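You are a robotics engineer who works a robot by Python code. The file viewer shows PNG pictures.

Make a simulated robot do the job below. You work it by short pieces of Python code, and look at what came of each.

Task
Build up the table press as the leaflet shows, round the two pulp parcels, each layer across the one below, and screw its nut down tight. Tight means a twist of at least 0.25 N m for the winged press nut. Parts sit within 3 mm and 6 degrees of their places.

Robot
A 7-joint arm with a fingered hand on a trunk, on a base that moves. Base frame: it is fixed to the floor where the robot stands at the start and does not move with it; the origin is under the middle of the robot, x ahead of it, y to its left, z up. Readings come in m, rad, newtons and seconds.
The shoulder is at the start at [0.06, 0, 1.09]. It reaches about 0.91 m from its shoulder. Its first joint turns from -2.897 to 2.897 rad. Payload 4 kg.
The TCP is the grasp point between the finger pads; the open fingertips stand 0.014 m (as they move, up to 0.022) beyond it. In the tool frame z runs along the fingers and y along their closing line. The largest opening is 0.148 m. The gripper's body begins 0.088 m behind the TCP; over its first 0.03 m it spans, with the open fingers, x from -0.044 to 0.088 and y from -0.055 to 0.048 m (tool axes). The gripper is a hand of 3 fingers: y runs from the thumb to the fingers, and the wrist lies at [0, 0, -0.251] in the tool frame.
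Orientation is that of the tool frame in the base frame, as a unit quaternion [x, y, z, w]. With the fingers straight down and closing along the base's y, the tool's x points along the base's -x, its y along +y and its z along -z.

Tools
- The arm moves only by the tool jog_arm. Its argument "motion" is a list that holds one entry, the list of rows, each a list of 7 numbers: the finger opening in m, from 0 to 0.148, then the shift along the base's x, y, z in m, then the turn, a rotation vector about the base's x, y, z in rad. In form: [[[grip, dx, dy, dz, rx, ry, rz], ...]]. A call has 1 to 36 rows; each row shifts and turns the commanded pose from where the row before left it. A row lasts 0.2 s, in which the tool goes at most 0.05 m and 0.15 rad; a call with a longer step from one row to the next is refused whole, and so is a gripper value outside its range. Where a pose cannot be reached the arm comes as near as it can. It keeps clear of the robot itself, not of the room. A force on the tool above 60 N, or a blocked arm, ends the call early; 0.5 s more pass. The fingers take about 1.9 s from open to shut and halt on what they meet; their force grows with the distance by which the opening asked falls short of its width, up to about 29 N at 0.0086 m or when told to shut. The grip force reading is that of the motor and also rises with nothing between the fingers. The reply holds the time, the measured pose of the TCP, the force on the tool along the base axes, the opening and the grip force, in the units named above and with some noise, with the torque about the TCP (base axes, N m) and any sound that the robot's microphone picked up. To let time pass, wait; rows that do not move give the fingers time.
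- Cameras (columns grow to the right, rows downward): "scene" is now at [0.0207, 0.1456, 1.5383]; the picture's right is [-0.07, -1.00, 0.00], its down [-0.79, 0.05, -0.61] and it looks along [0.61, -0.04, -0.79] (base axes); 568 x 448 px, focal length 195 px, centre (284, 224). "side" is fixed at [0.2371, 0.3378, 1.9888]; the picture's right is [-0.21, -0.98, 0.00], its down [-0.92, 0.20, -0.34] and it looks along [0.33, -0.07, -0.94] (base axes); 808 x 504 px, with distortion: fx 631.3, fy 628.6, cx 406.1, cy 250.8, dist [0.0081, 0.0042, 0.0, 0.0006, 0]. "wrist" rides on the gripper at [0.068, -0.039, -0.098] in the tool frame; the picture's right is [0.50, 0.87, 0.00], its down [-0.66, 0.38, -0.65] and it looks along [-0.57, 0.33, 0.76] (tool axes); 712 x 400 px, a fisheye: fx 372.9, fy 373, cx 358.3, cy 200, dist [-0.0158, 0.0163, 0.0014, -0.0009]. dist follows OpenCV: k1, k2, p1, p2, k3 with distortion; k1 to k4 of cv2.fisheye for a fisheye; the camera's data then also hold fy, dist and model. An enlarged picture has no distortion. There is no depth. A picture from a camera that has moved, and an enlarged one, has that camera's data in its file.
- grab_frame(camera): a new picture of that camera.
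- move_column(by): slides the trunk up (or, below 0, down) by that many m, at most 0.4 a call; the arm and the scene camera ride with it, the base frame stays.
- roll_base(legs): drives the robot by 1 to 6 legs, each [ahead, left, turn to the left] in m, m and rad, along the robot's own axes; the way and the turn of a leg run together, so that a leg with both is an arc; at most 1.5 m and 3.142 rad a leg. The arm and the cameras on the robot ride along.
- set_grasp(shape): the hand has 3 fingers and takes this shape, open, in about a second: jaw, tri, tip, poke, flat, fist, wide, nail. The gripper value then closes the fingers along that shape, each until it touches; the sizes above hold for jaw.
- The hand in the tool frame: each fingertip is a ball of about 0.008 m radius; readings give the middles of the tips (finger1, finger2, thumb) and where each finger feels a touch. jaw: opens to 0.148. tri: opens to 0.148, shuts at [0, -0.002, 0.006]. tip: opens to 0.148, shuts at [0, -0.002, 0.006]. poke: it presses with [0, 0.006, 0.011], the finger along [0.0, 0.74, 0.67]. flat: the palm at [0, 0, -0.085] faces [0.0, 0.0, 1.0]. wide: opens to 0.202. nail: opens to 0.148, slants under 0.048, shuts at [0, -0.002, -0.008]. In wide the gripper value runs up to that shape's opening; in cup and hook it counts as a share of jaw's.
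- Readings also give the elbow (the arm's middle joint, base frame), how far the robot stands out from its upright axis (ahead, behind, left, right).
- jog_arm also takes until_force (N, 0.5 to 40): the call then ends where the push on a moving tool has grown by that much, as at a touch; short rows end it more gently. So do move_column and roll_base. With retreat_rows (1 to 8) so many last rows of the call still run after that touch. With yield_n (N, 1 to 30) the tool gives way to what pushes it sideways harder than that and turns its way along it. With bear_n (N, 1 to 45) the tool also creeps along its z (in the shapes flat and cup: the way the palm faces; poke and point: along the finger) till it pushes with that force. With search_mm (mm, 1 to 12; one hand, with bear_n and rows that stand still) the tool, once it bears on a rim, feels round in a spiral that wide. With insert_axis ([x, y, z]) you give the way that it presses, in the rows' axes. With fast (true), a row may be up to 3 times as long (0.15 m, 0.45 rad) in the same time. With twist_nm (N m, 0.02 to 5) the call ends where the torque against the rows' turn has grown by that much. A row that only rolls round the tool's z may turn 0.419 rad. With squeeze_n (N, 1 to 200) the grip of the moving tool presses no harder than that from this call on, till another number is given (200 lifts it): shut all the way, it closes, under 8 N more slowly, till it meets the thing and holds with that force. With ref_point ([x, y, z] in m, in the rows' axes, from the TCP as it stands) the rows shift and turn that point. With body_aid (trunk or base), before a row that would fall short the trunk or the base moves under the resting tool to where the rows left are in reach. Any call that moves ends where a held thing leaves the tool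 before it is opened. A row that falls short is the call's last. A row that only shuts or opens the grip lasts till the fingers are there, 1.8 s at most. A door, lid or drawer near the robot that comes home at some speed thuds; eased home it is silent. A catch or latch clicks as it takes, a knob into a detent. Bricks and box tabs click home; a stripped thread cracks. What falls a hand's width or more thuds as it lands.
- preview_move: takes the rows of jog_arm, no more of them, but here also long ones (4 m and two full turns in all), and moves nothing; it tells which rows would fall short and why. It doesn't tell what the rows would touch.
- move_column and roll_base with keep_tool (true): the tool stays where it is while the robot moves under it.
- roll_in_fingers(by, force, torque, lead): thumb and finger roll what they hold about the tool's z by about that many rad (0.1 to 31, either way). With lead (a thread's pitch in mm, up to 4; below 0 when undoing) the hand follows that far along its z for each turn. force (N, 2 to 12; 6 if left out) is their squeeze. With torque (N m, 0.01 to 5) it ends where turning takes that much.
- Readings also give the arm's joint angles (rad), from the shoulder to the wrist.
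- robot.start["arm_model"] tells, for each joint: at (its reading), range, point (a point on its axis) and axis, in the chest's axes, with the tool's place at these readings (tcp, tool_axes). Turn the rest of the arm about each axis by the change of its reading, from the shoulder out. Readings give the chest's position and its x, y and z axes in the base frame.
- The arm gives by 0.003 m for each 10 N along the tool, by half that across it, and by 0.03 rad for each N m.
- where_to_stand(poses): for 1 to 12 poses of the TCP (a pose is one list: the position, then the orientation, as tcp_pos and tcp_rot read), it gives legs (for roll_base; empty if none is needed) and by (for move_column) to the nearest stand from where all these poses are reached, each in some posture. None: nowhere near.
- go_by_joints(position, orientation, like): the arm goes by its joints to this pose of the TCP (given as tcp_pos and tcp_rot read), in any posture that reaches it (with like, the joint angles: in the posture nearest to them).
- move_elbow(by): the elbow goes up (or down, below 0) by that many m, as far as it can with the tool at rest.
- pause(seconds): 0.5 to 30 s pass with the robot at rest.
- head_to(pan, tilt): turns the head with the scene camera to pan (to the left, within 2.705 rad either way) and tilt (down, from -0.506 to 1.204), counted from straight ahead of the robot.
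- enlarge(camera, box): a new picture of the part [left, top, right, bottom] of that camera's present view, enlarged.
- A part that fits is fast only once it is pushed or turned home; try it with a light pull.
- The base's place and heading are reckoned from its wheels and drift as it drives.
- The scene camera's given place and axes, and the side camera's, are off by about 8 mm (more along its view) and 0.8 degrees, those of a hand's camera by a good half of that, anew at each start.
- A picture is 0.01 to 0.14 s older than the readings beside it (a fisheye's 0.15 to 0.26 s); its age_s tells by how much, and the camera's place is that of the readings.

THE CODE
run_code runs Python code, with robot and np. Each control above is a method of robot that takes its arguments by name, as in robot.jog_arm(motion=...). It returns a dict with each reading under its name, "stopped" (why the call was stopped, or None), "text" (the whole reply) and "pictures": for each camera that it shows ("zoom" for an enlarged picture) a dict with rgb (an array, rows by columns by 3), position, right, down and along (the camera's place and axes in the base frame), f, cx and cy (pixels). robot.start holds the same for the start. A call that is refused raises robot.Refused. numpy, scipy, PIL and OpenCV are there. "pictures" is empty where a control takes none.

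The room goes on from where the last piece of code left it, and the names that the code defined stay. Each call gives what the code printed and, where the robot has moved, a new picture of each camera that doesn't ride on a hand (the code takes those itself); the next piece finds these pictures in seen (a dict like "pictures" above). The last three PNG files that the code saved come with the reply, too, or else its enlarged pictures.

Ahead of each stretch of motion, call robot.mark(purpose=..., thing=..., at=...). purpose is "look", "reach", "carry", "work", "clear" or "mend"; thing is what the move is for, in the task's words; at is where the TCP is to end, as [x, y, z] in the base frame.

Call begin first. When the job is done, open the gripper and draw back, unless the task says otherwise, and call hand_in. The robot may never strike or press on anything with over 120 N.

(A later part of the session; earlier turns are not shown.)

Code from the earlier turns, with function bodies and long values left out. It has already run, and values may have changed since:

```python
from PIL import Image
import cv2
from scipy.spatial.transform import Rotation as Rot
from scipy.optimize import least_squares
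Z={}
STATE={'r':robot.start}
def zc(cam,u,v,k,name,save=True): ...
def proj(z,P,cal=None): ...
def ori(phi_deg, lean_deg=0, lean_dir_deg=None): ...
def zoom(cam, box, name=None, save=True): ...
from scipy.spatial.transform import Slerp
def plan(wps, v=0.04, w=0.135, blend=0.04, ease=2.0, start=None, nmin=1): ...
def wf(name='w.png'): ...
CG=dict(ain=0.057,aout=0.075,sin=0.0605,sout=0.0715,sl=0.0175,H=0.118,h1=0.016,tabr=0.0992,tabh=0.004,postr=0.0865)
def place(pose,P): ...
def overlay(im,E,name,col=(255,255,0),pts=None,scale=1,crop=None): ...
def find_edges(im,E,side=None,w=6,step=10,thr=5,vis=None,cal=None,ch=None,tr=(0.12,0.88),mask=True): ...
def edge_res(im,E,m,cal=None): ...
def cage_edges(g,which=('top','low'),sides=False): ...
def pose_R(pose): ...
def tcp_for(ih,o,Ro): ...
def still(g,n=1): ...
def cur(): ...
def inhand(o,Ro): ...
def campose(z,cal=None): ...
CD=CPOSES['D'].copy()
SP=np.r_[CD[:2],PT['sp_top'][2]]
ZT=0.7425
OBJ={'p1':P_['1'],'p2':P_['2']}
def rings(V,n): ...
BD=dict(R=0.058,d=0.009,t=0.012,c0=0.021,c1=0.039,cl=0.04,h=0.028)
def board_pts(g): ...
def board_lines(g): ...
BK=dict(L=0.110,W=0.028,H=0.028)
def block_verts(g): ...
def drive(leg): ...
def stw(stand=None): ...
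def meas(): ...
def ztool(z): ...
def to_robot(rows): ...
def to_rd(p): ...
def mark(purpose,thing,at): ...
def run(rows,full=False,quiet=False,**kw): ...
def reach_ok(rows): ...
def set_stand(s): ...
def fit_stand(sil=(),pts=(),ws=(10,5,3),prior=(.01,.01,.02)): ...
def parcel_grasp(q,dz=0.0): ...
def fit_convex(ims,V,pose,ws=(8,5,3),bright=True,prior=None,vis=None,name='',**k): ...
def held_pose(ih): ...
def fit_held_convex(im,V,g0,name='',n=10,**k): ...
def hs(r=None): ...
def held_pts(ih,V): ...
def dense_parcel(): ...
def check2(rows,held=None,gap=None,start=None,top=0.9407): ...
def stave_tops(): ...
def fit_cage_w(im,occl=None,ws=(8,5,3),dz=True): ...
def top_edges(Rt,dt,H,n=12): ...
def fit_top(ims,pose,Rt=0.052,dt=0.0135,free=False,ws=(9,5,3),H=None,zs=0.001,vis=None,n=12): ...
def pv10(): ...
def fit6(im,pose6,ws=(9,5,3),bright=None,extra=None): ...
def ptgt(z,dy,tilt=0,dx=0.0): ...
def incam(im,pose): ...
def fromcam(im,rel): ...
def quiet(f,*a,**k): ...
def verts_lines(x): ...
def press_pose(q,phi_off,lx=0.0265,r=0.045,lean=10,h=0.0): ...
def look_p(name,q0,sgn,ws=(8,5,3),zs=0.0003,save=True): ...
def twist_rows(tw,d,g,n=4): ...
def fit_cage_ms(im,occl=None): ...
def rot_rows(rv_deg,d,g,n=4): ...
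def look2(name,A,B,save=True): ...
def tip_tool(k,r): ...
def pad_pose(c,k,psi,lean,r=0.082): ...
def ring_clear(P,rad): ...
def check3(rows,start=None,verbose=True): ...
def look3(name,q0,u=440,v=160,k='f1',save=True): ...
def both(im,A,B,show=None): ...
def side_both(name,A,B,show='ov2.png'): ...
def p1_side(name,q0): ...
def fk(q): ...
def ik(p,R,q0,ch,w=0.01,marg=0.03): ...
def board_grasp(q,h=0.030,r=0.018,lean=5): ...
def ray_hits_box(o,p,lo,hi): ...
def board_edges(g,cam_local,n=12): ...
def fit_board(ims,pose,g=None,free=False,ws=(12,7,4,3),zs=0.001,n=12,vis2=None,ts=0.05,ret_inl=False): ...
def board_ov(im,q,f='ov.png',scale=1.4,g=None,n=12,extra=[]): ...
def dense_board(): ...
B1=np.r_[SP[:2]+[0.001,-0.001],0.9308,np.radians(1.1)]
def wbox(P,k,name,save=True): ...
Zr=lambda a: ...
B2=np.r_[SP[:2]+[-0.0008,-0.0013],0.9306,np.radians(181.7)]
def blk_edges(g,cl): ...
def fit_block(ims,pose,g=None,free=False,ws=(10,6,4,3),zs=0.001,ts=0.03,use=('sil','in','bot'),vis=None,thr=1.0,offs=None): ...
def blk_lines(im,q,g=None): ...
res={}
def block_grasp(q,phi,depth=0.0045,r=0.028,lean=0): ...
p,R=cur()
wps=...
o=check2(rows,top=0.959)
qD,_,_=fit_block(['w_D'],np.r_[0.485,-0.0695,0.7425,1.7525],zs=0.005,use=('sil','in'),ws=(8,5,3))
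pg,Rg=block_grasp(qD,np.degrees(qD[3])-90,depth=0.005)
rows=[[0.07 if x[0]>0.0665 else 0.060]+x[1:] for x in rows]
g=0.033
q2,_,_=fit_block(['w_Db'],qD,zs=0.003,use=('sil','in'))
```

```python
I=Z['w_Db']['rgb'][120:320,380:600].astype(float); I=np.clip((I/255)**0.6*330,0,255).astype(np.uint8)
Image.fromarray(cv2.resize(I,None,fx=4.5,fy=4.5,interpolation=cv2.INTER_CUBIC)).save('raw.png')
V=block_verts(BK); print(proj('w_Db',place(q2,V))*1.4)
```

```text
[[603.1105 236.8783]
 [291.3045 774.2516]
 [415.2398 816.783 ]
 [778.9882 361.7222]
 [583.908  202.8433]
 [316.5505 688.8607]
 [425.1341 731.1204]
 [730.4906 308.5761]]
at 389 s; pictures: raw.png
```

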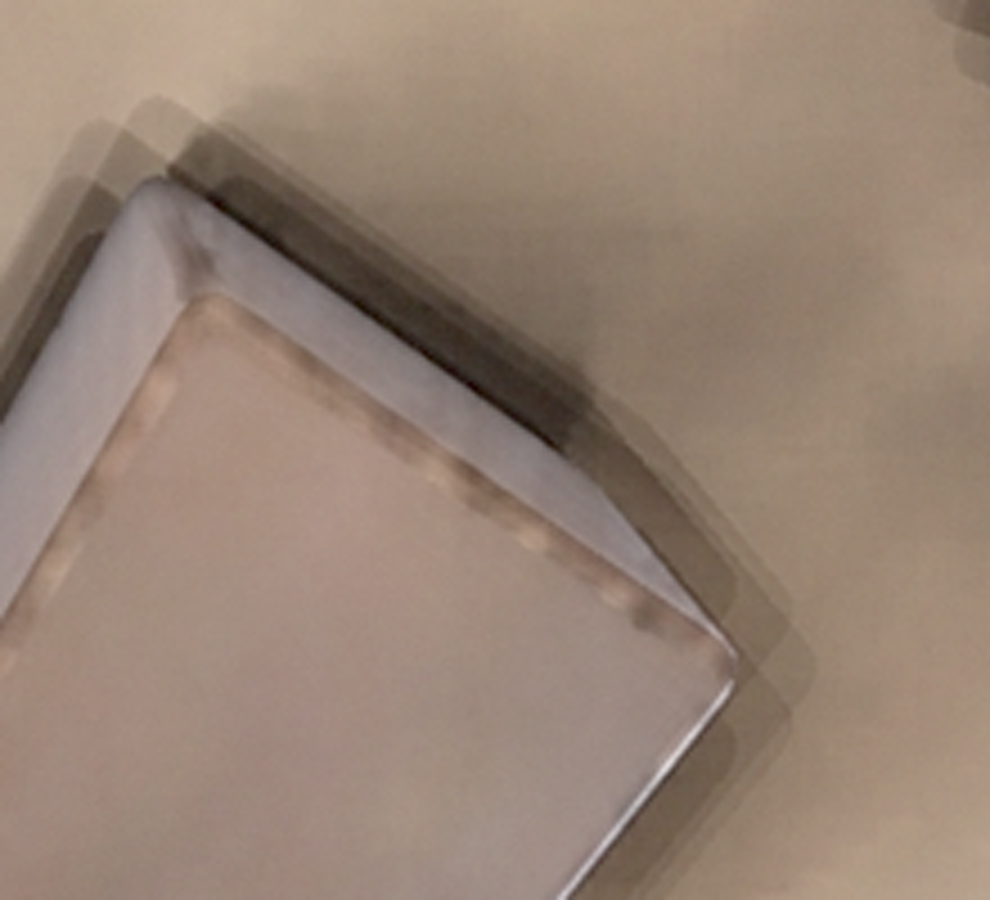

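```python
U=np.r_[np.array([(200,288),(748,662),(150,165),(595,475)])/4.5+[380,120],np.array([(291,773),(415,816)])/1.4]; idx=[0,3,4,7,1,2]
def f(x):
    g_=dict(L=x[4],W=x[5],H=x[6]); return np.r_[(proj('w_Db',place(x[:4],block_verts(g_))[idx])-U).ravel(),(x[4]-0.110)/0.0002]
s=least_squares(f,np.r_[q2,0.11,0.028,0.025],x_scale=0.001); x=s.x; print(x,s.fun.round(1))
q2,g2,_=fit_block(['w_Db'],x[:4],dict(L=x[4],W=x[5],H=x[6]),zs=0.0005,free=True,ws=(3,2.5)); overlay('w_Db',blk_lines('w_Db',q2,g2),'ov.png',scale=1.4)
```

```text
[ 0.4837 -0.0709  0.7403  1.756   0.11    0.0278  0.028 ] [ 0.8 -0.6 -0.1  0.6 -1.2 -1.1 -0.1  1.2  1.6  0.6 -1.1 -0.5 -0. ]
['w_Db'] [ 0.4846 -0.0723  0.7403] [100.57] n [115] inl 102 med 0.11 {'L': 0.1129, 'W': 0.0288, 'H': 0.026}
at 389 s; pictures: ov.png
```

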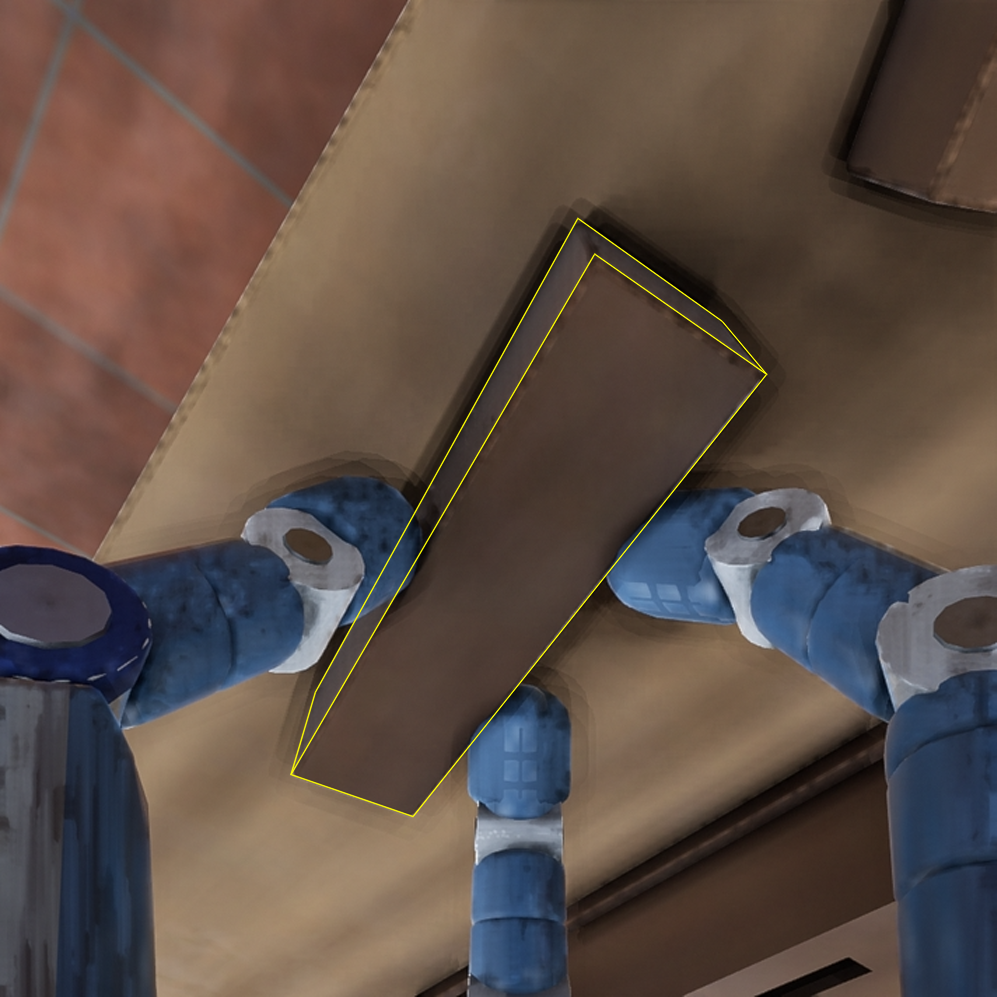

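```python
BK.update(L=0.11,W=0.028,H=0.0253)
q2,_,_=fit_block(['w_Db'],np.r_[0.4837,-0.0705,0.7434,1.755],zs=0.003,ws=(4,3,2.5))
relk=incam('w_Db',q2); ihk=inhand(q2[:3],pose_R(q2)); print(ihk[0])
def dense_block():
    V=block_verts(BK); I=[(i,(i+1)%4) for i in range(4)]+[(i+4,(i+1)%4+4) for i in range(4)]
    return np.concatenate([V[a]+np.linspace(0,1,23)[:,None]*(V[b]-V[a]) for a,b in I])
SPw=SP[:2]+[0.0004,0.0004]
pt,Rt=tcp_for(ihk,np.r_[SPw+[0,-0.031],0.970],Zr(180.7)); print(pt)
p,R=cur(); sl=Slerp([0,1],Rot.concatenate([R,Rt]))
wps=[(p+[0,0,0.04],R,g),(p+[0.05,0.06,0.17],sl(0.5),g),(pt+[-0.004,-0.075,0.012],Rt,g),(pt,Rt,g)]
rows=plan(wps,v=[0.016,0.038,0.038,0.018],w=0.135,blend=[0.025,0.06,0.04],ease=1.8)
o=check2(rows,held_pts(ihk,dense_block()),gap=0.038,top=0.959); print(o.round(3)[-7:])
if reach_ok(rows) and o.min()>0.004:
    mark('carry','block (first of the lower pair)',pt+[0,0.006,-0.011])
    r=run(rows+still(g,1),quiet=True); hs(); print(meas()[0]-pt,r['joint angles'])
    zc('wrist',356,130,1.7,'w_Dg',save=False)
    q3,_,_=fit_block(['w_Dg'],fromcam('w_Dg',relk),zs=0.002,ws=(5,3,2.5),ts=0.02); cg=fit_cage_ms('w_Dg')
    overlay('w_Dg',blk_lines('w_Dg',q3)+list(place(cg,cage_edges(CG)))[:20],'ov.png',scale=1.4); print('rel',q3[:3]-(cg-CD)[:3]-np.r_[SP[:2],0])
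    wf()
```

```text
['w_Db'] [ 0.4834 -0.0707  0.7436] [100.55] n [115] inl 103 med 0.11 
[-0.0017 -0.0089  0.026 ]
[0.6261 0.228  0.9961]
19 rows; least hand-spindle, hand-stack, held-spindle, held-stack [0.0073 0.0233 0.0086 0.011 ] at [18 18 18 18]
[[0.078 0.035 0.112 0.037]
 [0.057 0.029 0.08  0.018]
 [0.046 0.031 0.063 0.018]
 [0.032 0.029 0.045 0.017]
 [0.018 0.026 0.028 0.014]
 [0.009 0.024 0.013 0.012]
 [0.007 0.023 0.009 0.011]]
393.1 None gap 0.0394 gf 3.7 [[0.0207, 0.0128, 0.0052], [-0.022, 0.0136, 0.0054], [-0.0002, -0.0276, 0.0062]] touch [[0.0209, 0.0054, 0.005], [-0.0226, 0.006, 0.0046], [-0.0004, -0.022, 0.0064]] F [0.2, 0.3, -0.9] [-0.01, -0.02, -0.01]
[-0.0006  0.0015 -0.0008] [0.255, 0.222, 0.11, 2.002, -0.021, 0.922, -1.719]
['w_Dg'] [0.6287 0.2224 0.9686] [-178.92    0.01    0.25] n [109] inl 100 med 0.11 
w_Dg frame seen - model [ 0.0005  0.0021 -0.0005  0.0012] inl 58
rel [ 0.0008 -0.0296  0.9691]
at 393 s; pictures: scene, side, ov.png, w.png
```

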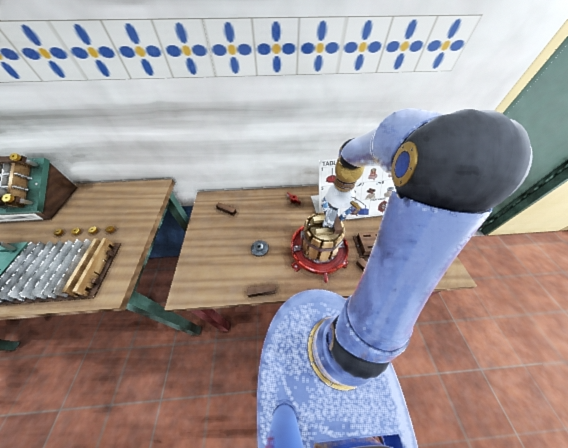

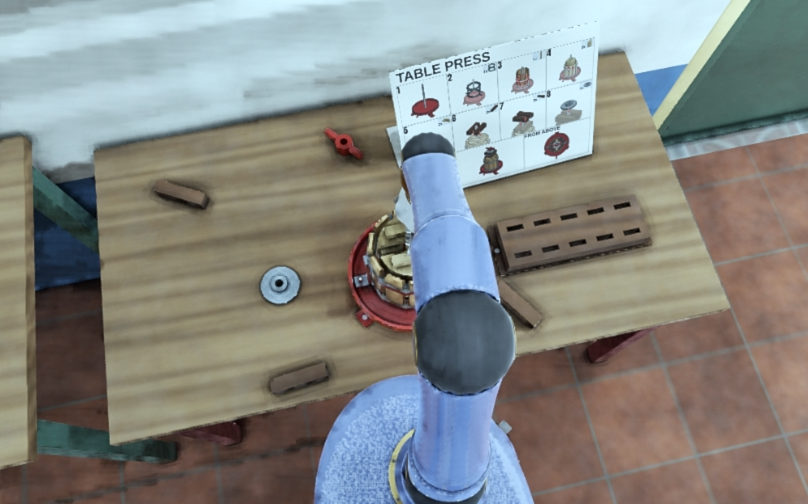

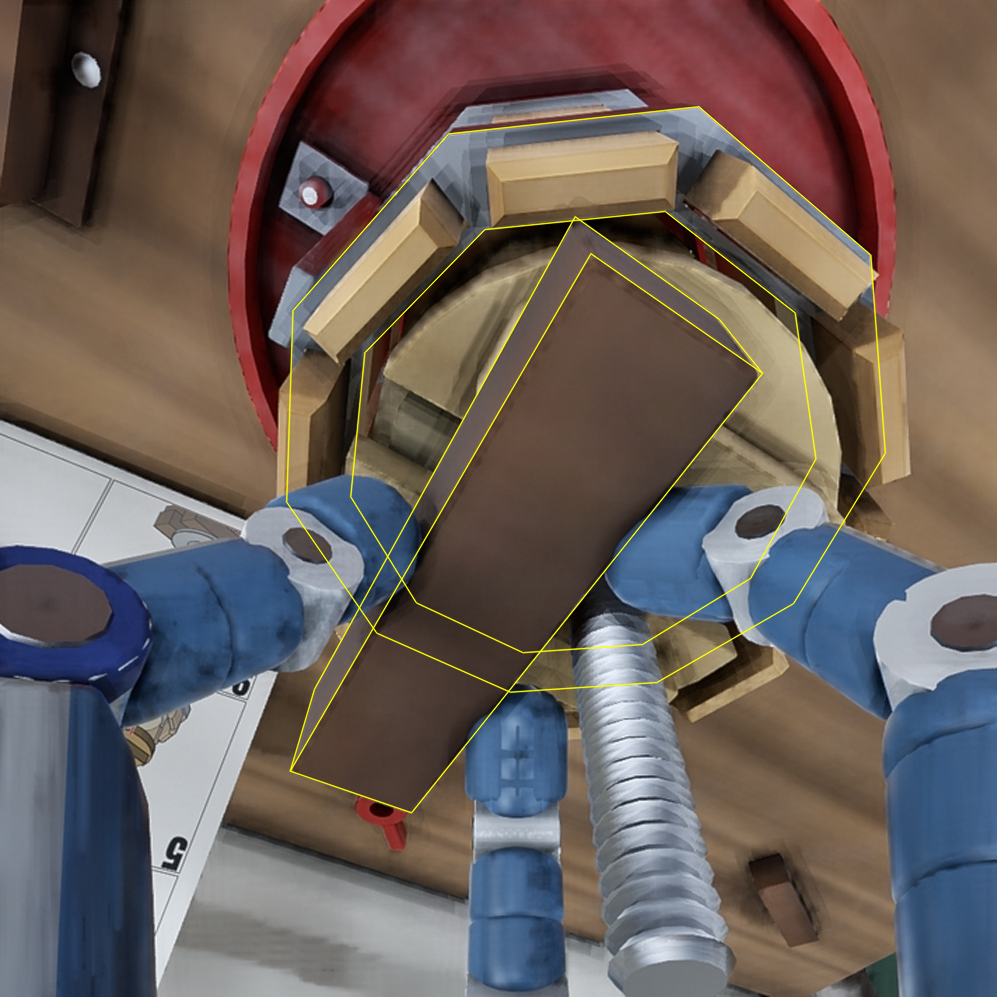

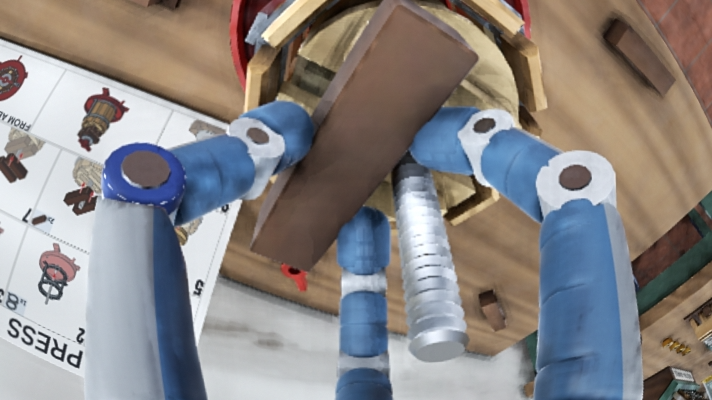

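```python
zoom('wrist',[0,45,66,111],'w_lf_above'); zoom('wrist',[70,85,136,151],'w_lf_final')
zc('side',556,145,16,'s_lf_above')
print([k for k in Z if 'lea' in k.lower() or 'lf' in k.lower() or 'abo' in k.lower()])
```

```text
['w_leaf1', 'w_leaf2', 'w_leaf3', 's_leaf', 's_leaf2', 'leaf', 'w_leaf', 'w_lf_above', 'w_lf_final', 's_lf_above']
at 393 s; pictures: w_lf_above.png, w_lf_final.png, s_lf_above.png
```

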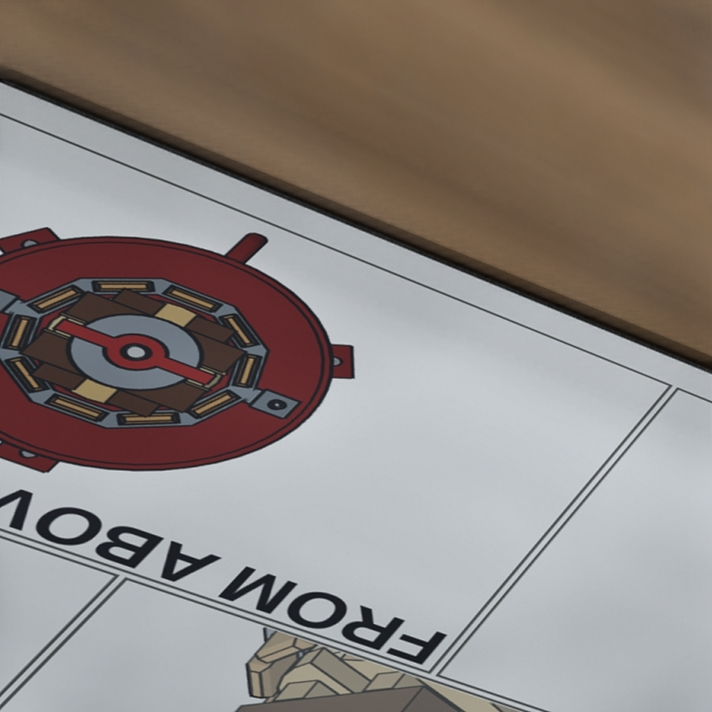

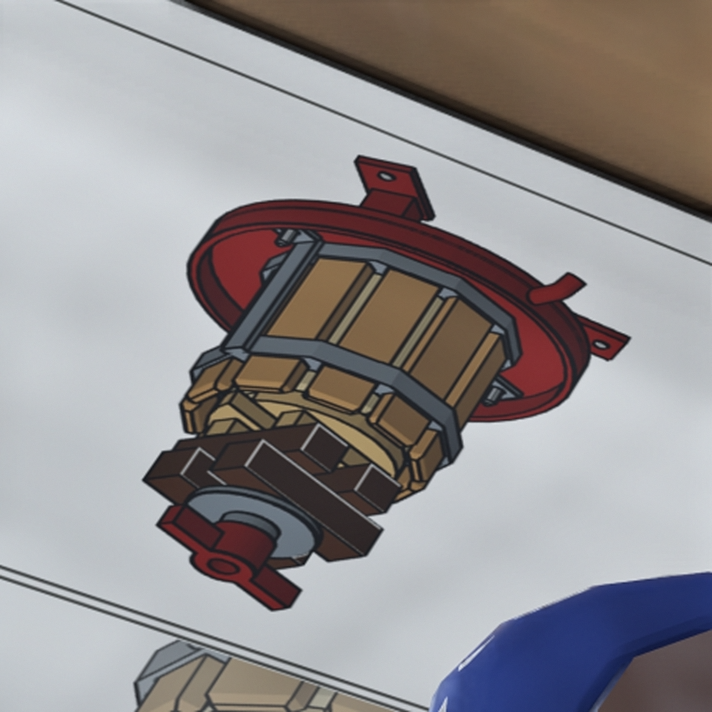

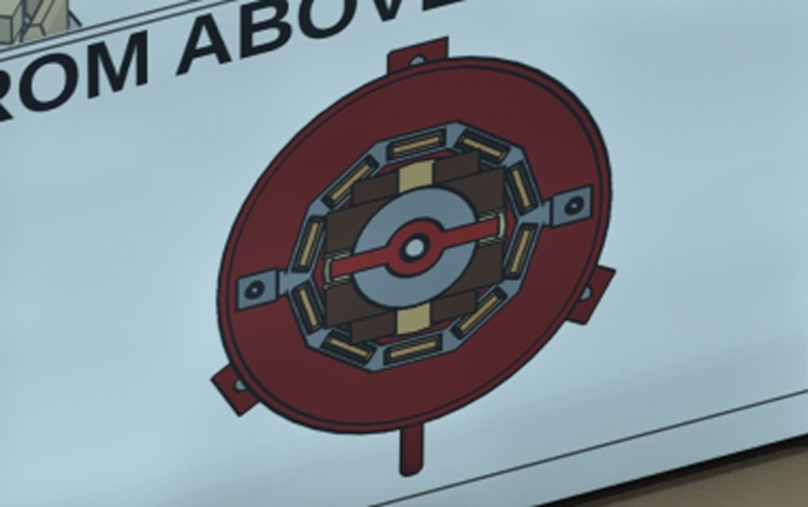

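```python
relk=incam('w_Dg',q3); p,R=cur(); R2=Zr(-0.3)*R
rows=plan([(p+[-0.0007,0.0036,-0.004],R2,g),(p+[-0.0007,0.0038,-0.0125],R2,g)],v=[0.003,0.002],blend=0.0015,ease=1.2); print(len(rows))
r=run(rows+still(g,1),quiet=True,until_force=2); hs(); print(meas()[0])
def look_blk(name,rel,boards=True):
    zc('wrist',356,130,1.7,name,save=False)
    q,_,_=fit_block([name],fromcam(name,rel),zs=0.002,ws=(5,3,2.5),ts=0.02); cg=fit_cage_ms(name)
    overlay(name,blk_lines(name,q)+list(place(cg,cage_edges(CG)))[:20],'ov.png',scale=1.4); print('rel',q[:3]-(cg-CD)[:3]-np.r_[SP[:2],0]); return q
q4=look_blk('w_Dh',relk)
```

```text
8
t 395.1 stop stopped in row 8: the force on the tool changed by as much as was asked; the commanded pose now lies on the row's line, as far along as the tool got | tcp [0.6221 0.2299 0.9877] phi 90.34 zaxis [ 0.002  0.006 -1.   ] | F [0.1, 0.5, -1.2] M [0.01, -0.01, 0.0] gap 0.0394 gf 3.3
395.1 stopped in row 8: the force on the tool changed by as much as was asked; the commanded pose now lies on the row's line, as far along as the tool got gap 0.0394 gf 3.3 [[0.0207, 0.0128, 0.0052], [-0.022, 0.0136, 0.0054], [-0.0002, -0.0276, 0.0062]] touch [[0.0206, 0.0055, 0.0054], [-0.0218, 0.0063, 0.0053], [0.0001, -0.0219, 0.0062]] F [0.1, 0.5, -1.2] [0.01, -0.01, 0.0]
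[0.6247 0.2334 0.9877]
['w_Dh'] [0.6273 0.2241 0.9615] [-179.41    0.41    0.17] n [104] inl 91 med 0.06 
w_Dh frame seen - model [ 0.0003  0.0002 -0.0004  0.0002] inl 66
rel [-0.0004 -0.0259  0.9619]
at 395 s; pictures: scene, side, ov.png
```

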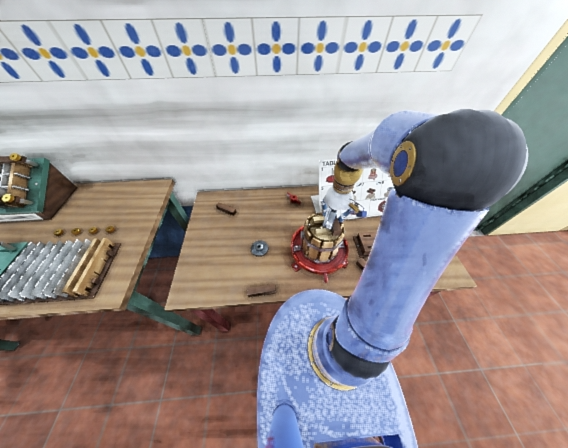

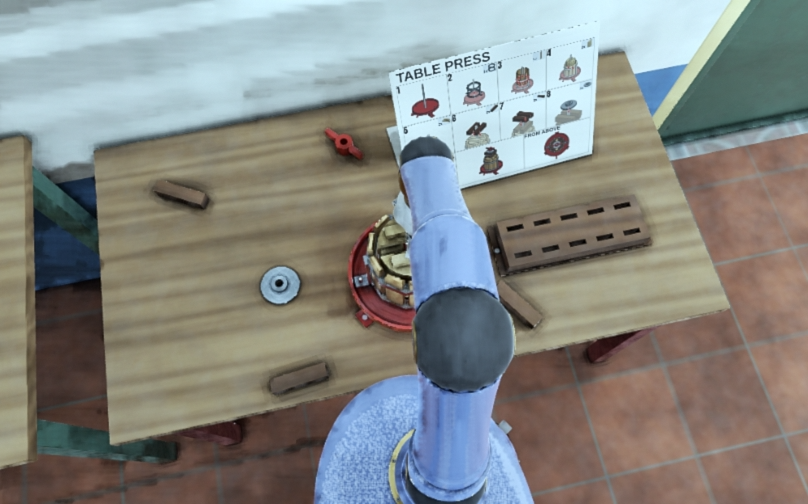

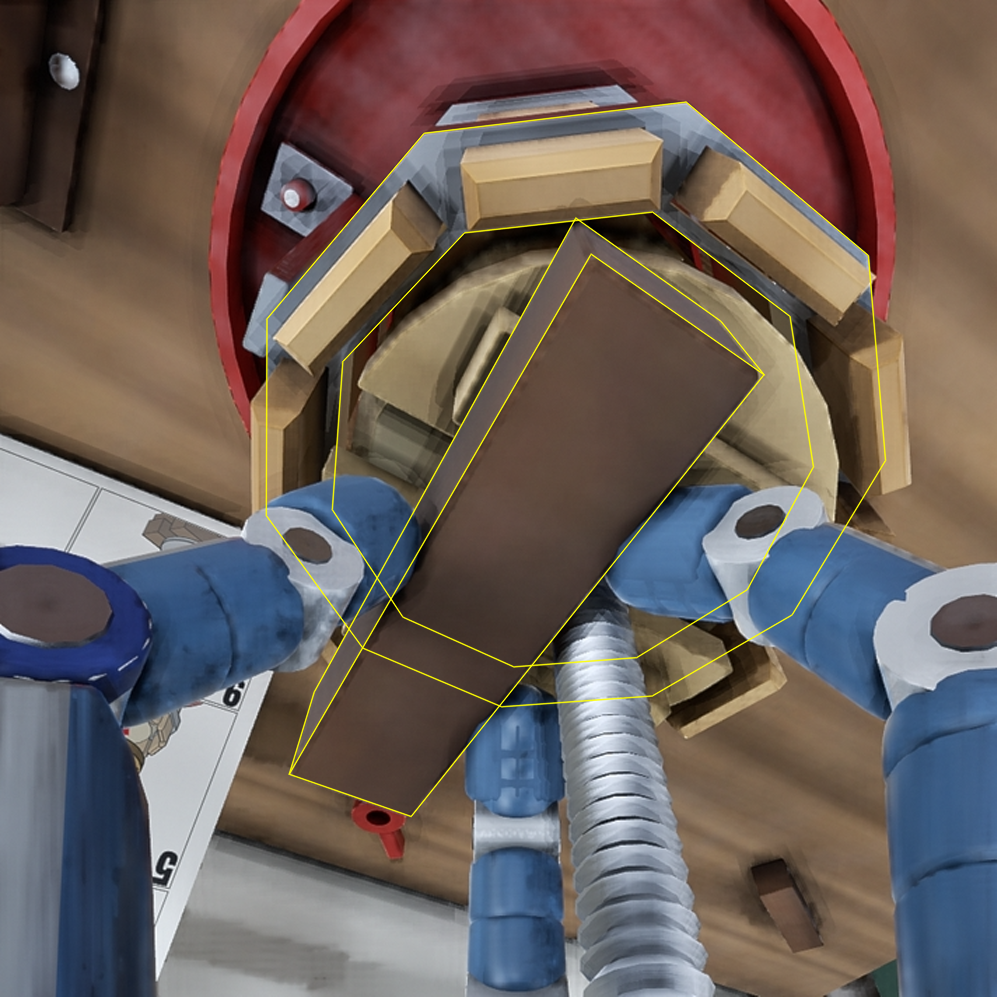

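```python
r=run([[g,0.0001,0,-0.001,0,0,0]]*2+still(g,2),quiet=True); hs(); print(meas()[0])
q4=look_blk('w_Di',relk)
```

```text
396.0 None gap 0.0394 gf 4.1 [[0.0207, 0.0128, 0.0052], [-0.022, 0.0136, 0.0054], [-0.0002, -0.0276, 0.0062]] touch [[0.0212, 0.0062, 0.005], [-0.0221, 0.0068, 0.006], [0.0009, -0.022, 0.0067]] F [0.0, 0.52, 2.34] [0.0, 0.0, -0.06]
[0.6257 0.2312 0.9871]
['w_Di'] [0.6272 0.2248 0.961 ] [-179.42    0.06    0.2 ] n [101] inl 93 med 0.06 
w_Di frame seen - model [ 0.0003  0.0012 -0.0001 -0.0002] inl 67
rel [-0.0005 -0.0262  0.9611]
at 396 s; pictures: scene, side, ov.png
```

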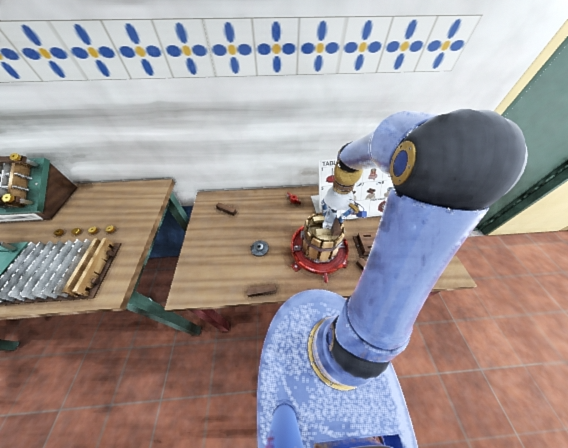

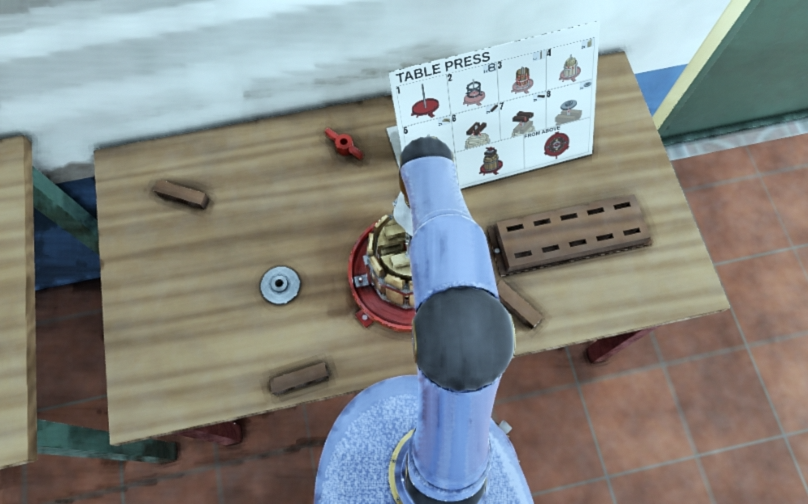

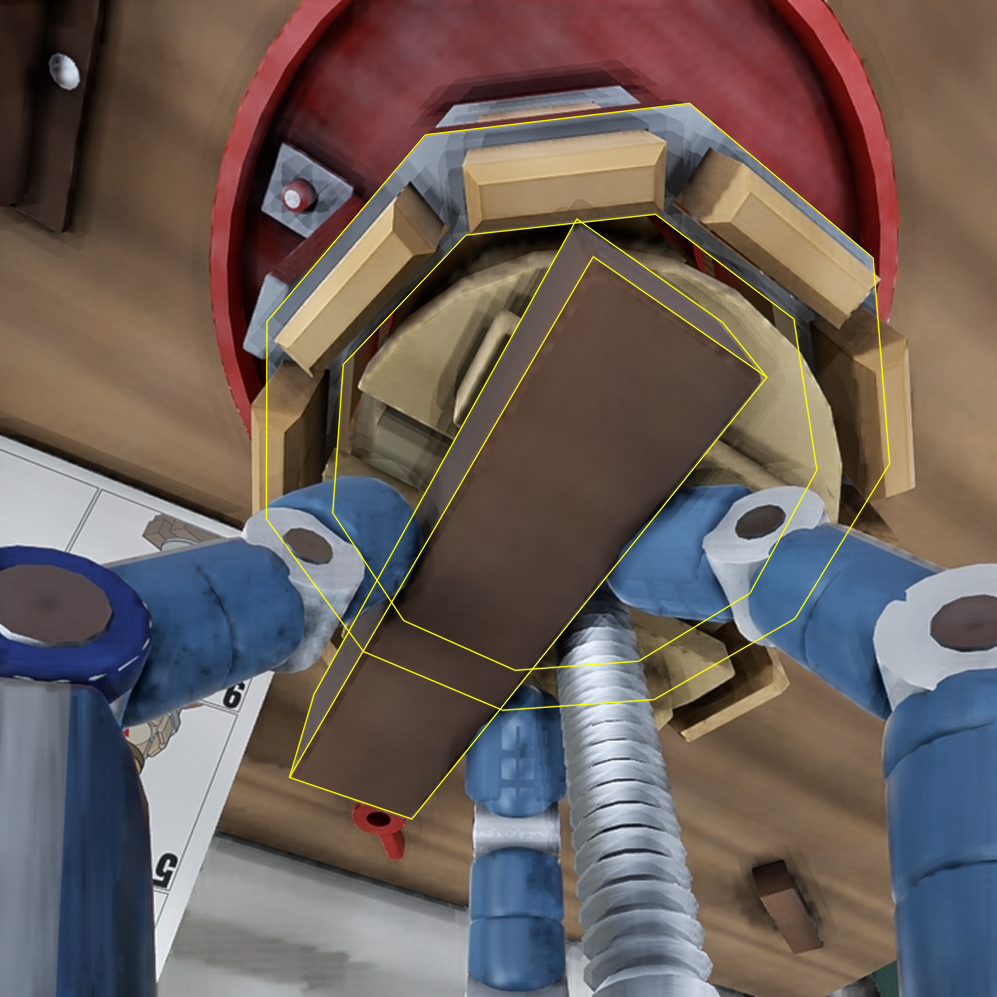

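```python
L1=q4.copy(); BK['H']=0.026
phi=np.degrees(OBJ['C'][3])-90
pg,Rg=block_grasp(OBJ['C'],phi,depth=0.005); print(pg)
p,R=cur(); mark('clear','block (first of the lower pair)',p+[0,-0.06,0.035])
r=run(still(0.054,1),quiet=True); hs()
tot=phi-90.5
wps=[(p+[0,0,0.028],R,0.054),(p+[-0.003,-0.055,0.034],R,0.054),(np.r_[0.575,0.10,0.99],Zr(tot*0.35)*R,0.07),(pg+[0.008,0.005,0.11],Zr(tot*0.85)*R,0.07),(pg+[0,0,0.042],Rg,0.07)]
rows=plan(wps,v=[0.012,0.022,0.038,0.042,0.028],w=0.143,blend=[0.008,0.025,0.05,0.04],ease=1.5)
rows=[[0.054 if x[0]<0.058 else 0.07]+x[1:] for x in rows]
o=check2(rows,top=0.987); print(o[:14,:2].round(3).T)
def fit_block_ms(im,q0,offs=((0,0),(.002,0),(0,.002),(0,-.002),(-.002,0)),**k):
    c=[quiet(fit_block,[im],np.array(q0)+np.r_[dx,dy,dz,np.zeros(len(q0)-3)],**k) for dx,dy in offs for dz in (0,0.002)]
    b=max(c,key=lambda a:a[2]); print(im,b[0][:3],np.degrees(b[0][3:]).round(2),'inl',b[2],[a[2] for a in c]); return b[0]
if reach_ok(rows):
    mark('reach','block (second of the lower pair)',pg)
    r=run(rows+still(0.07,1),quiet=True); hs(); print(meas()[0]-pg)
    zc('wrist',356,130,1.9,'w_C',save=False)
    qC=fit_block_ms('w_C',OBJ['C'],zs=0.002,ws=(7,4,3)); overlay('w_C',blk_lines('w_C',qC),'ov.png',scale=1.4)
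    zc('side',411,243,7,'s_L1',save=False); ds=np.array([0.0004,0.0014,0,0])
    qa,ga,_=fit_block(['s_L1'],np.r_[SP[:2]+[-0.0005,-0.0262],0.9587,np.radians(0.6)]+ds,dict(L=.11,W=.028,H=.0275),zs=0.0003,ws=(6,4,3),free=True); print(qa[:2]-ds[:2]-SP[:2])
    overlay('s_L1',blk_lines('s_L1',qa,ga),'ov2.png',scale=1.4)
```

```text
[0.5282 0.0464 0.7692]
397.2 None gap 0.053 gf 0.0 [[0.0298, 0.0167, 0.0055], [-0.0295, 0.0168, 0.0068], [-0.0002, -0.0353, 0.0063]] touch None F [0.09, 0.33, 1.12] [0.02, 0.03, 0.0]
25 rows; least hand-spindle, hand-stack, held-spindle, held-stack [ 0.0121 -0.0132  9.      9.    ] at [2 0 0 0]
[[ 0.012  0.012  0.012  0.013  0.022  0.037  0.052  0.063  0.068  0.073  0.078  0.083  0.087  0.091]
 [-0.013 -0.007  0.004  0.013  0.016  0.016  0.013  0.009  0.007  0.007  0.012  0.016  0.018  0.02 ]]
402.8 None gap 0.0685 gf 0.1 [[0.0373, 0.021, 0.0064], [-0.0367, 0.0212, 0.0061], [0.0008, -0.0427, 0.0055]] touch None F [0.6, 0.8, -0.2] [0.02, 0.0, -0.02]
[-0.0011  0.      0.0407]
w_C [0.525  0.0523 0.7421] [33.26] inl 123 [120, 120, 102, 123, 66, 122, 113, 76, 111, 98]
['s_L1'] [0.6274 0.2245 0.9587] [0.81] n [109] inl 86 med 0.24 {'L': 0.1084, 'W': 0.0277, 'H': 0.0276}
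[-0.0004 -0.0268]
at 403 s; pictures: scene, side, ov.png, ov2.png
```

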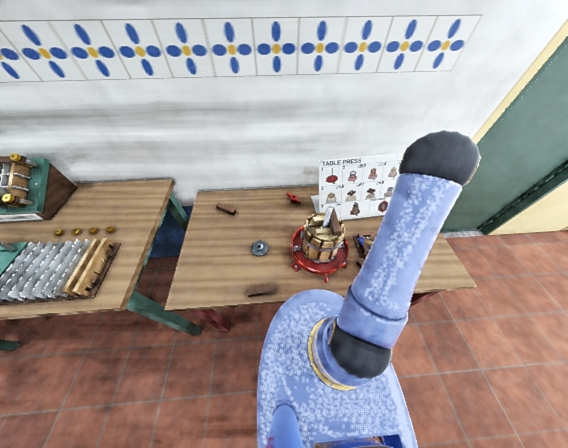

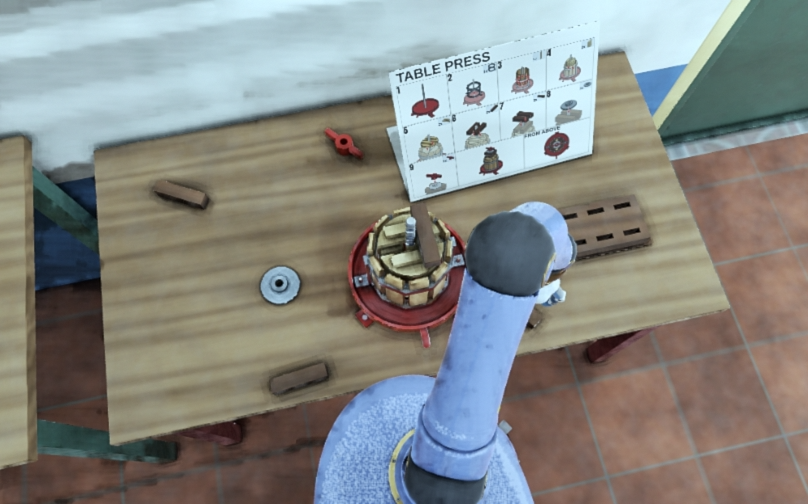

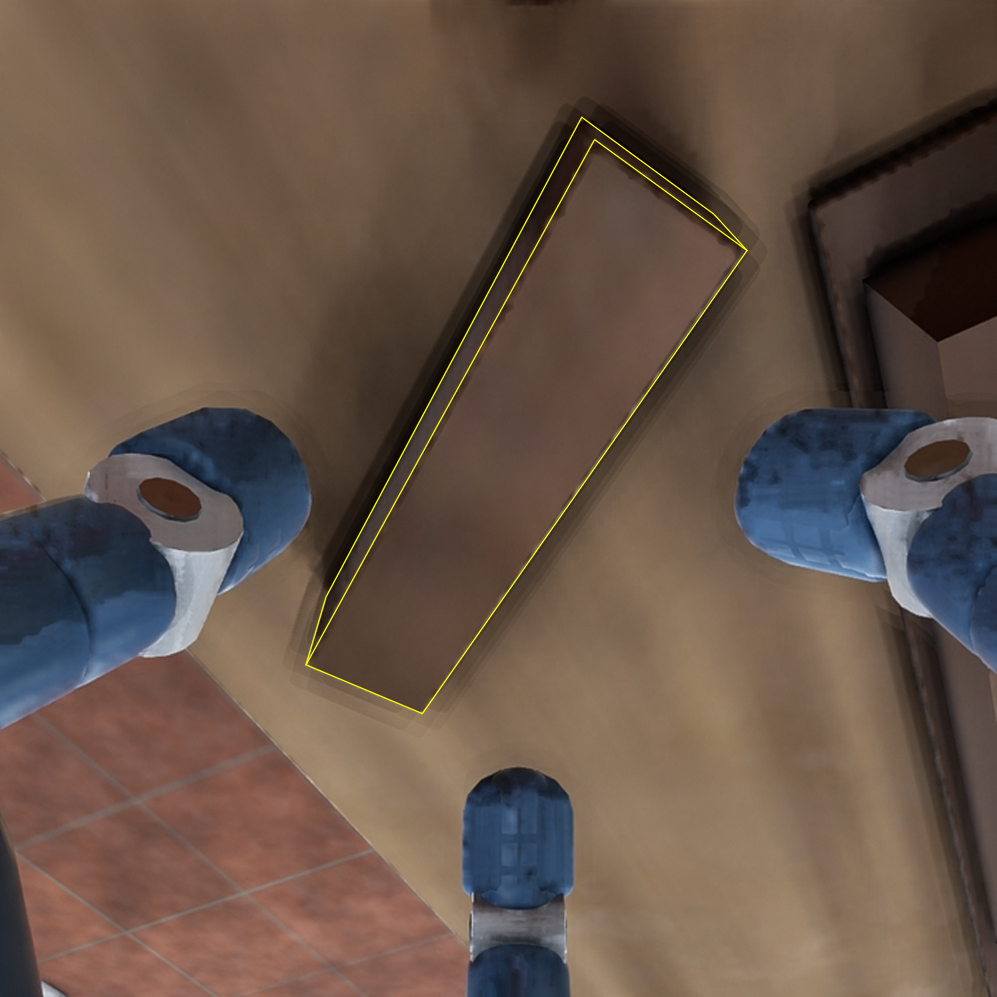

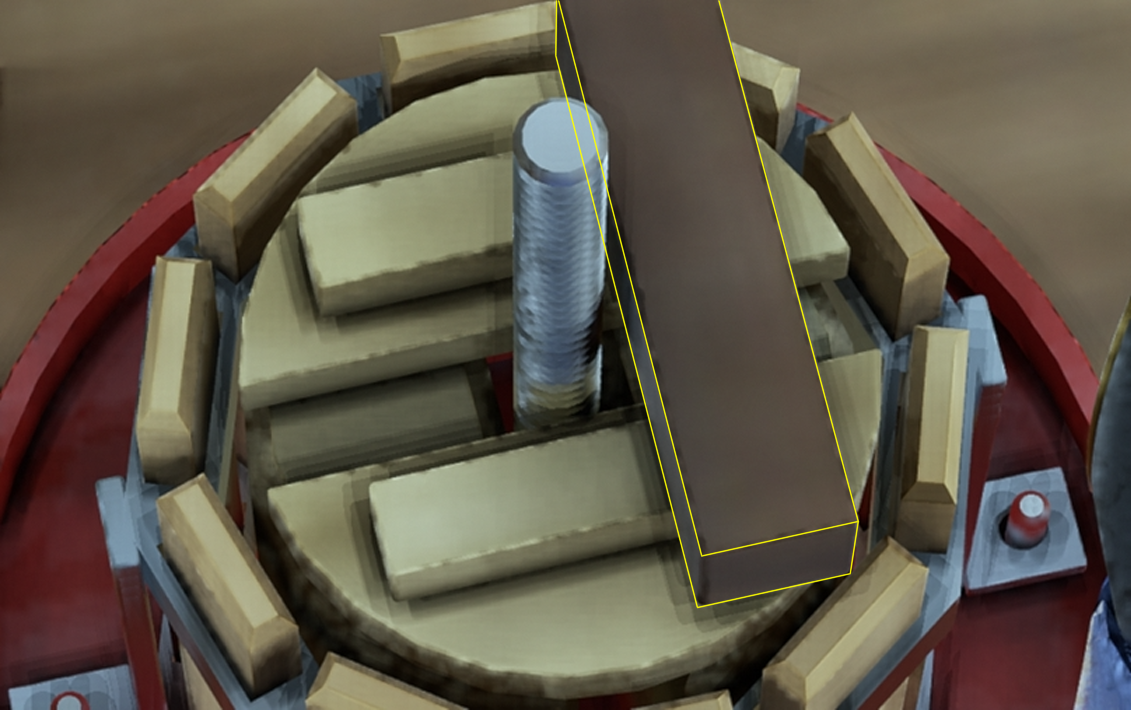

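```python
pg,Rg=block_grasp(qC,np.degrees(qC[3])-90,depth=0.0025); print(pg)
rows=plan([(pg+[0,0,0.012],Rg,0.07),(pg,Rg,0.058)],v=[0.014,0.006],blend=0.005,ease=1.5)
rows=[[0.07 if x[0]>0.0665 else 0.060]+x[1:] for x in rows]
r=run(rows,quiet=True); hs(); print(meas()[0]-pg)
g=0.033
r=run(still(g,4),quiet=True,squeeze_n=3.5); hs(); print(meas()[0]-pg)
zc('wrist',356,130,1.7,'w_Cb',save=False)
q2=fit_block_ms('w_Cb',qC,zs=0.002,ws=(6,4,3)); overlay('w_Cb',blk_lines('w_Cb',q2),'ov.png',scale=1.4); print(inhand(q2[:3],pose_R(q2))[0])
```

```text
[0.5288 0.0464 0.7713]
404.4 None gap 0.0603 gf 0.1 [[0.0328, 0.0185, 0.0063], [-0.0337, 0.019, 0.006], [0.0, -0.0379, 0.0067]] touch None F [-0.2, -0.6, -0.7] [-0.01, -0.02, 0.03]
[ 0.0014 -0.     -0.0004]
405.7 None gap 0.0387 gf 3.0 [[0.0205, 0.0139, 0.0048], [-0.0217, 0.0129, 0.0048], [0.0004, -0.0278, 0.0062]] touch [[0.0203, 0.0069, 0.0056], [-0.0215, 0.0067, 0.0055], [0.0002, -0.0214, 0.0064]] F [0.04, -0.18, 0.25] [0.0, 0.02, 0.02]
[ 0.0014 -0.0001 -0.0007]
w_Cb [0.5243 0.0531 0.7429] [33.51] inl 83 [83, 60, 65, 54, 73, 73, 42, 50, 69, 70]
[-0.0013 -0.0089  0.0277]
at 406 s; pictures: scene, side, ov.png
```

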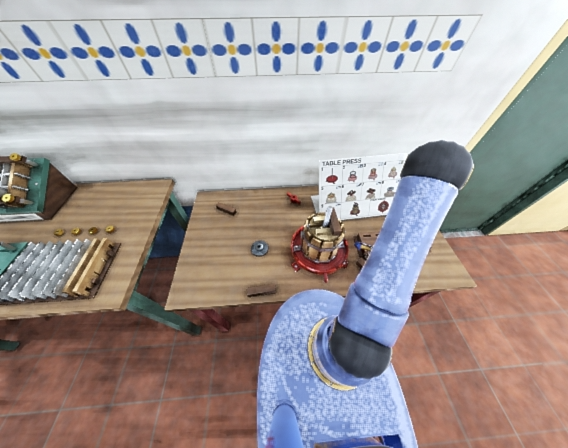

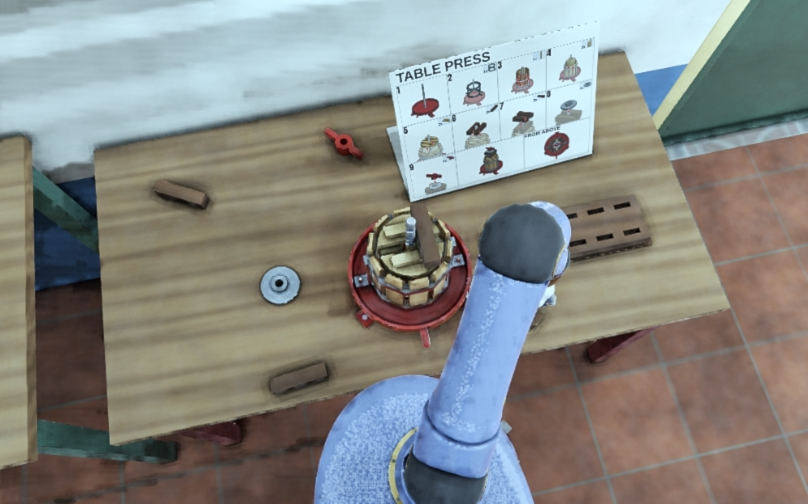

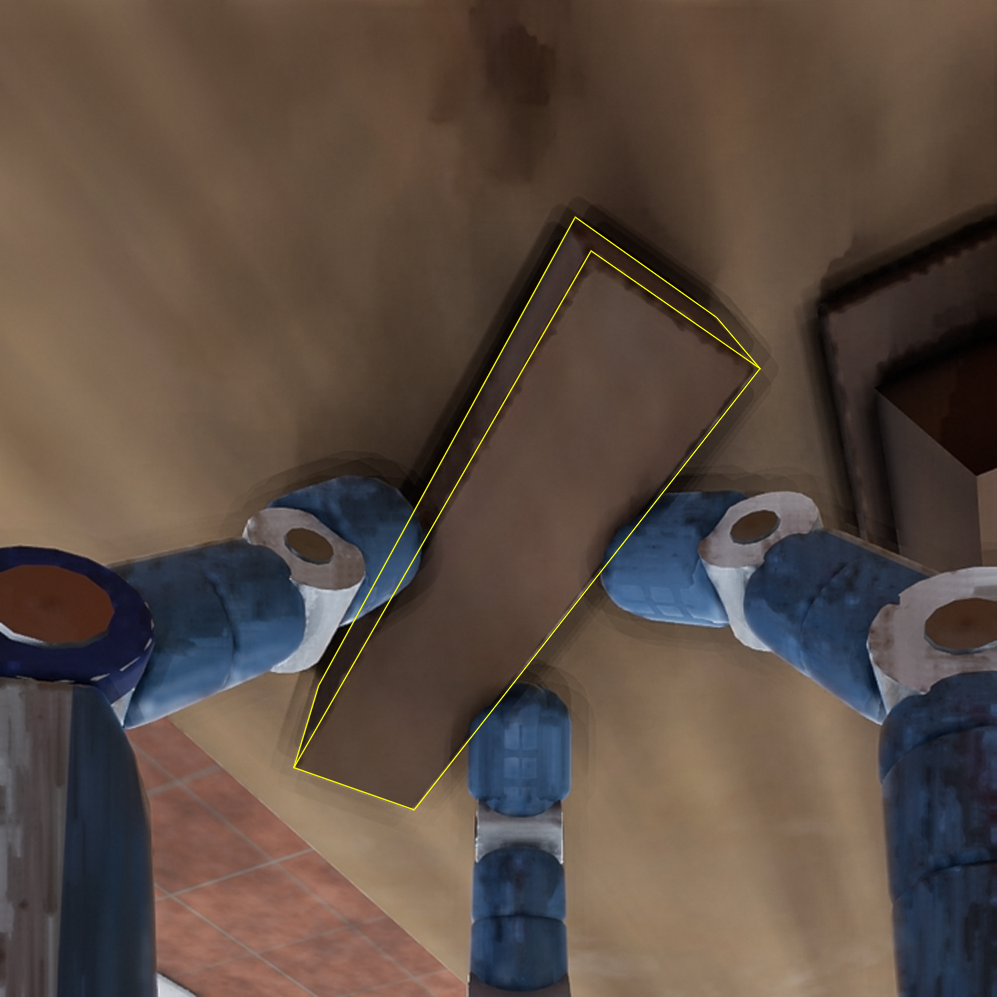

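```python
relk=incam('w_Cb',q2); ihk=inhand(q2[:3],pose_R(q2))
pt,Rt=tcp_for(ihk,np.r_[SPw+[0,0.0305],0.970],Zr(0.7)); print(pt)
p,R=cur(); sl=Slerp([0,1],Rot.concatenate([R,Rt]))
wps=[(p+[0,0,0.05],R,g),(np.r_[0.555,0.11,1.04],sl(0.7),g),(np.r_[0.605,0.225,1.112],Rt,g),(pt+[0,0.016,0.108],Rt,g),(pt+[0,0.005,0.035],Rt,g),(pt,Rt,g)]
rows=plan(wps,v=[0.018,0.04,0.04,0.03,0.026,0.014],w=0.135,blend=[0.03,0.07,0.04,0.03,0.015],ease=1.8)
o=check2(rows,held_pts(ihk,dense_block()),gap=0.038,top=0.987); print(o.round(3).T)
if reach_ok(rows) and o[:,[0,2]].min()>0.004 and o[:-5,[1,3]].min()>0.01:
    mark('carry','block (second of the lower pair)',pt+[0,-0.006,-0.011])
    r=run(rows+still(g,1),quiet=True); hs(); print(meas()[0]-pt,r['joint angles'])
    q3=look_blk('w_Cg',relk)
```

```text
[0.629  0.2718 0.9977]
21 rows; least hand-spindle, hand-stack, held-spindle, held-stack [ 0.0072 -0.0032  0.0089 -0.017 ] at [20 20 20 20]
[[ 0.118  0.118  0.117  0.113  0.103  0.092  0.082  0.08   0.083  0.084  0.063  0.045  0.042  0.045  0.038  0.018  0.011  0.009  0.008  0.007  0.007]
 [ 0.041  0.041  0.04   0.036  0.026  0.022  0.034  0.054  0.05   0.049  0.059  0.08   0.097  0.107  0.097  0.072  0.046  0.026  0.012  0.001 -0.003]
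 [ 0.161  0.16   0.159  0.156  0.146  0.135  0.125  0.115  0.1    0.077  0.049  0.026  0.023  0.03   0.025  0.019  0.016  0.013  0.011  0.009  0.009]
 [ 0.085  0.083  0.082  0.079  0.069  0.058  0.048  0.038  0.023  0.022  0.044  0.066  0.084  0.093  0.083  0.058  0.032  0.012 -0.002 -0.013 -0.017]]
410.3 None gap 0.0387 gf 3.9 [[0.0198, 0.0119, 0.0048], [-0.0226, 0.0129, 0.0047], [0.0004, -0.0278, 0.0062]] touch [[0.0208, 0.0058, 0.0054], [-0.0221, 0.0059, 0.0055], [0.0001, -0.0225, 0.0062]] F [-0.3, -0.8, -1.1] [0.0, 0.01, -0.01]
[ 0.0012 -0.0002  0.0003] [-0.319, 0.225, -0.408, 2.007, 0.113, 0.925, 1.417]
['w_Cg'] [0.6277 0.2801 0.9681] [ 0.56  0.22 -0.34] n [100] inl 72 med 0.37 
w_Cg frame seen - model [ 0.001   0.0015  0.003  -0.0003] inl 57
rel [-0.0007  0.0287  0.9651]
at 410 s; pictures: scene, side, ov.png
```

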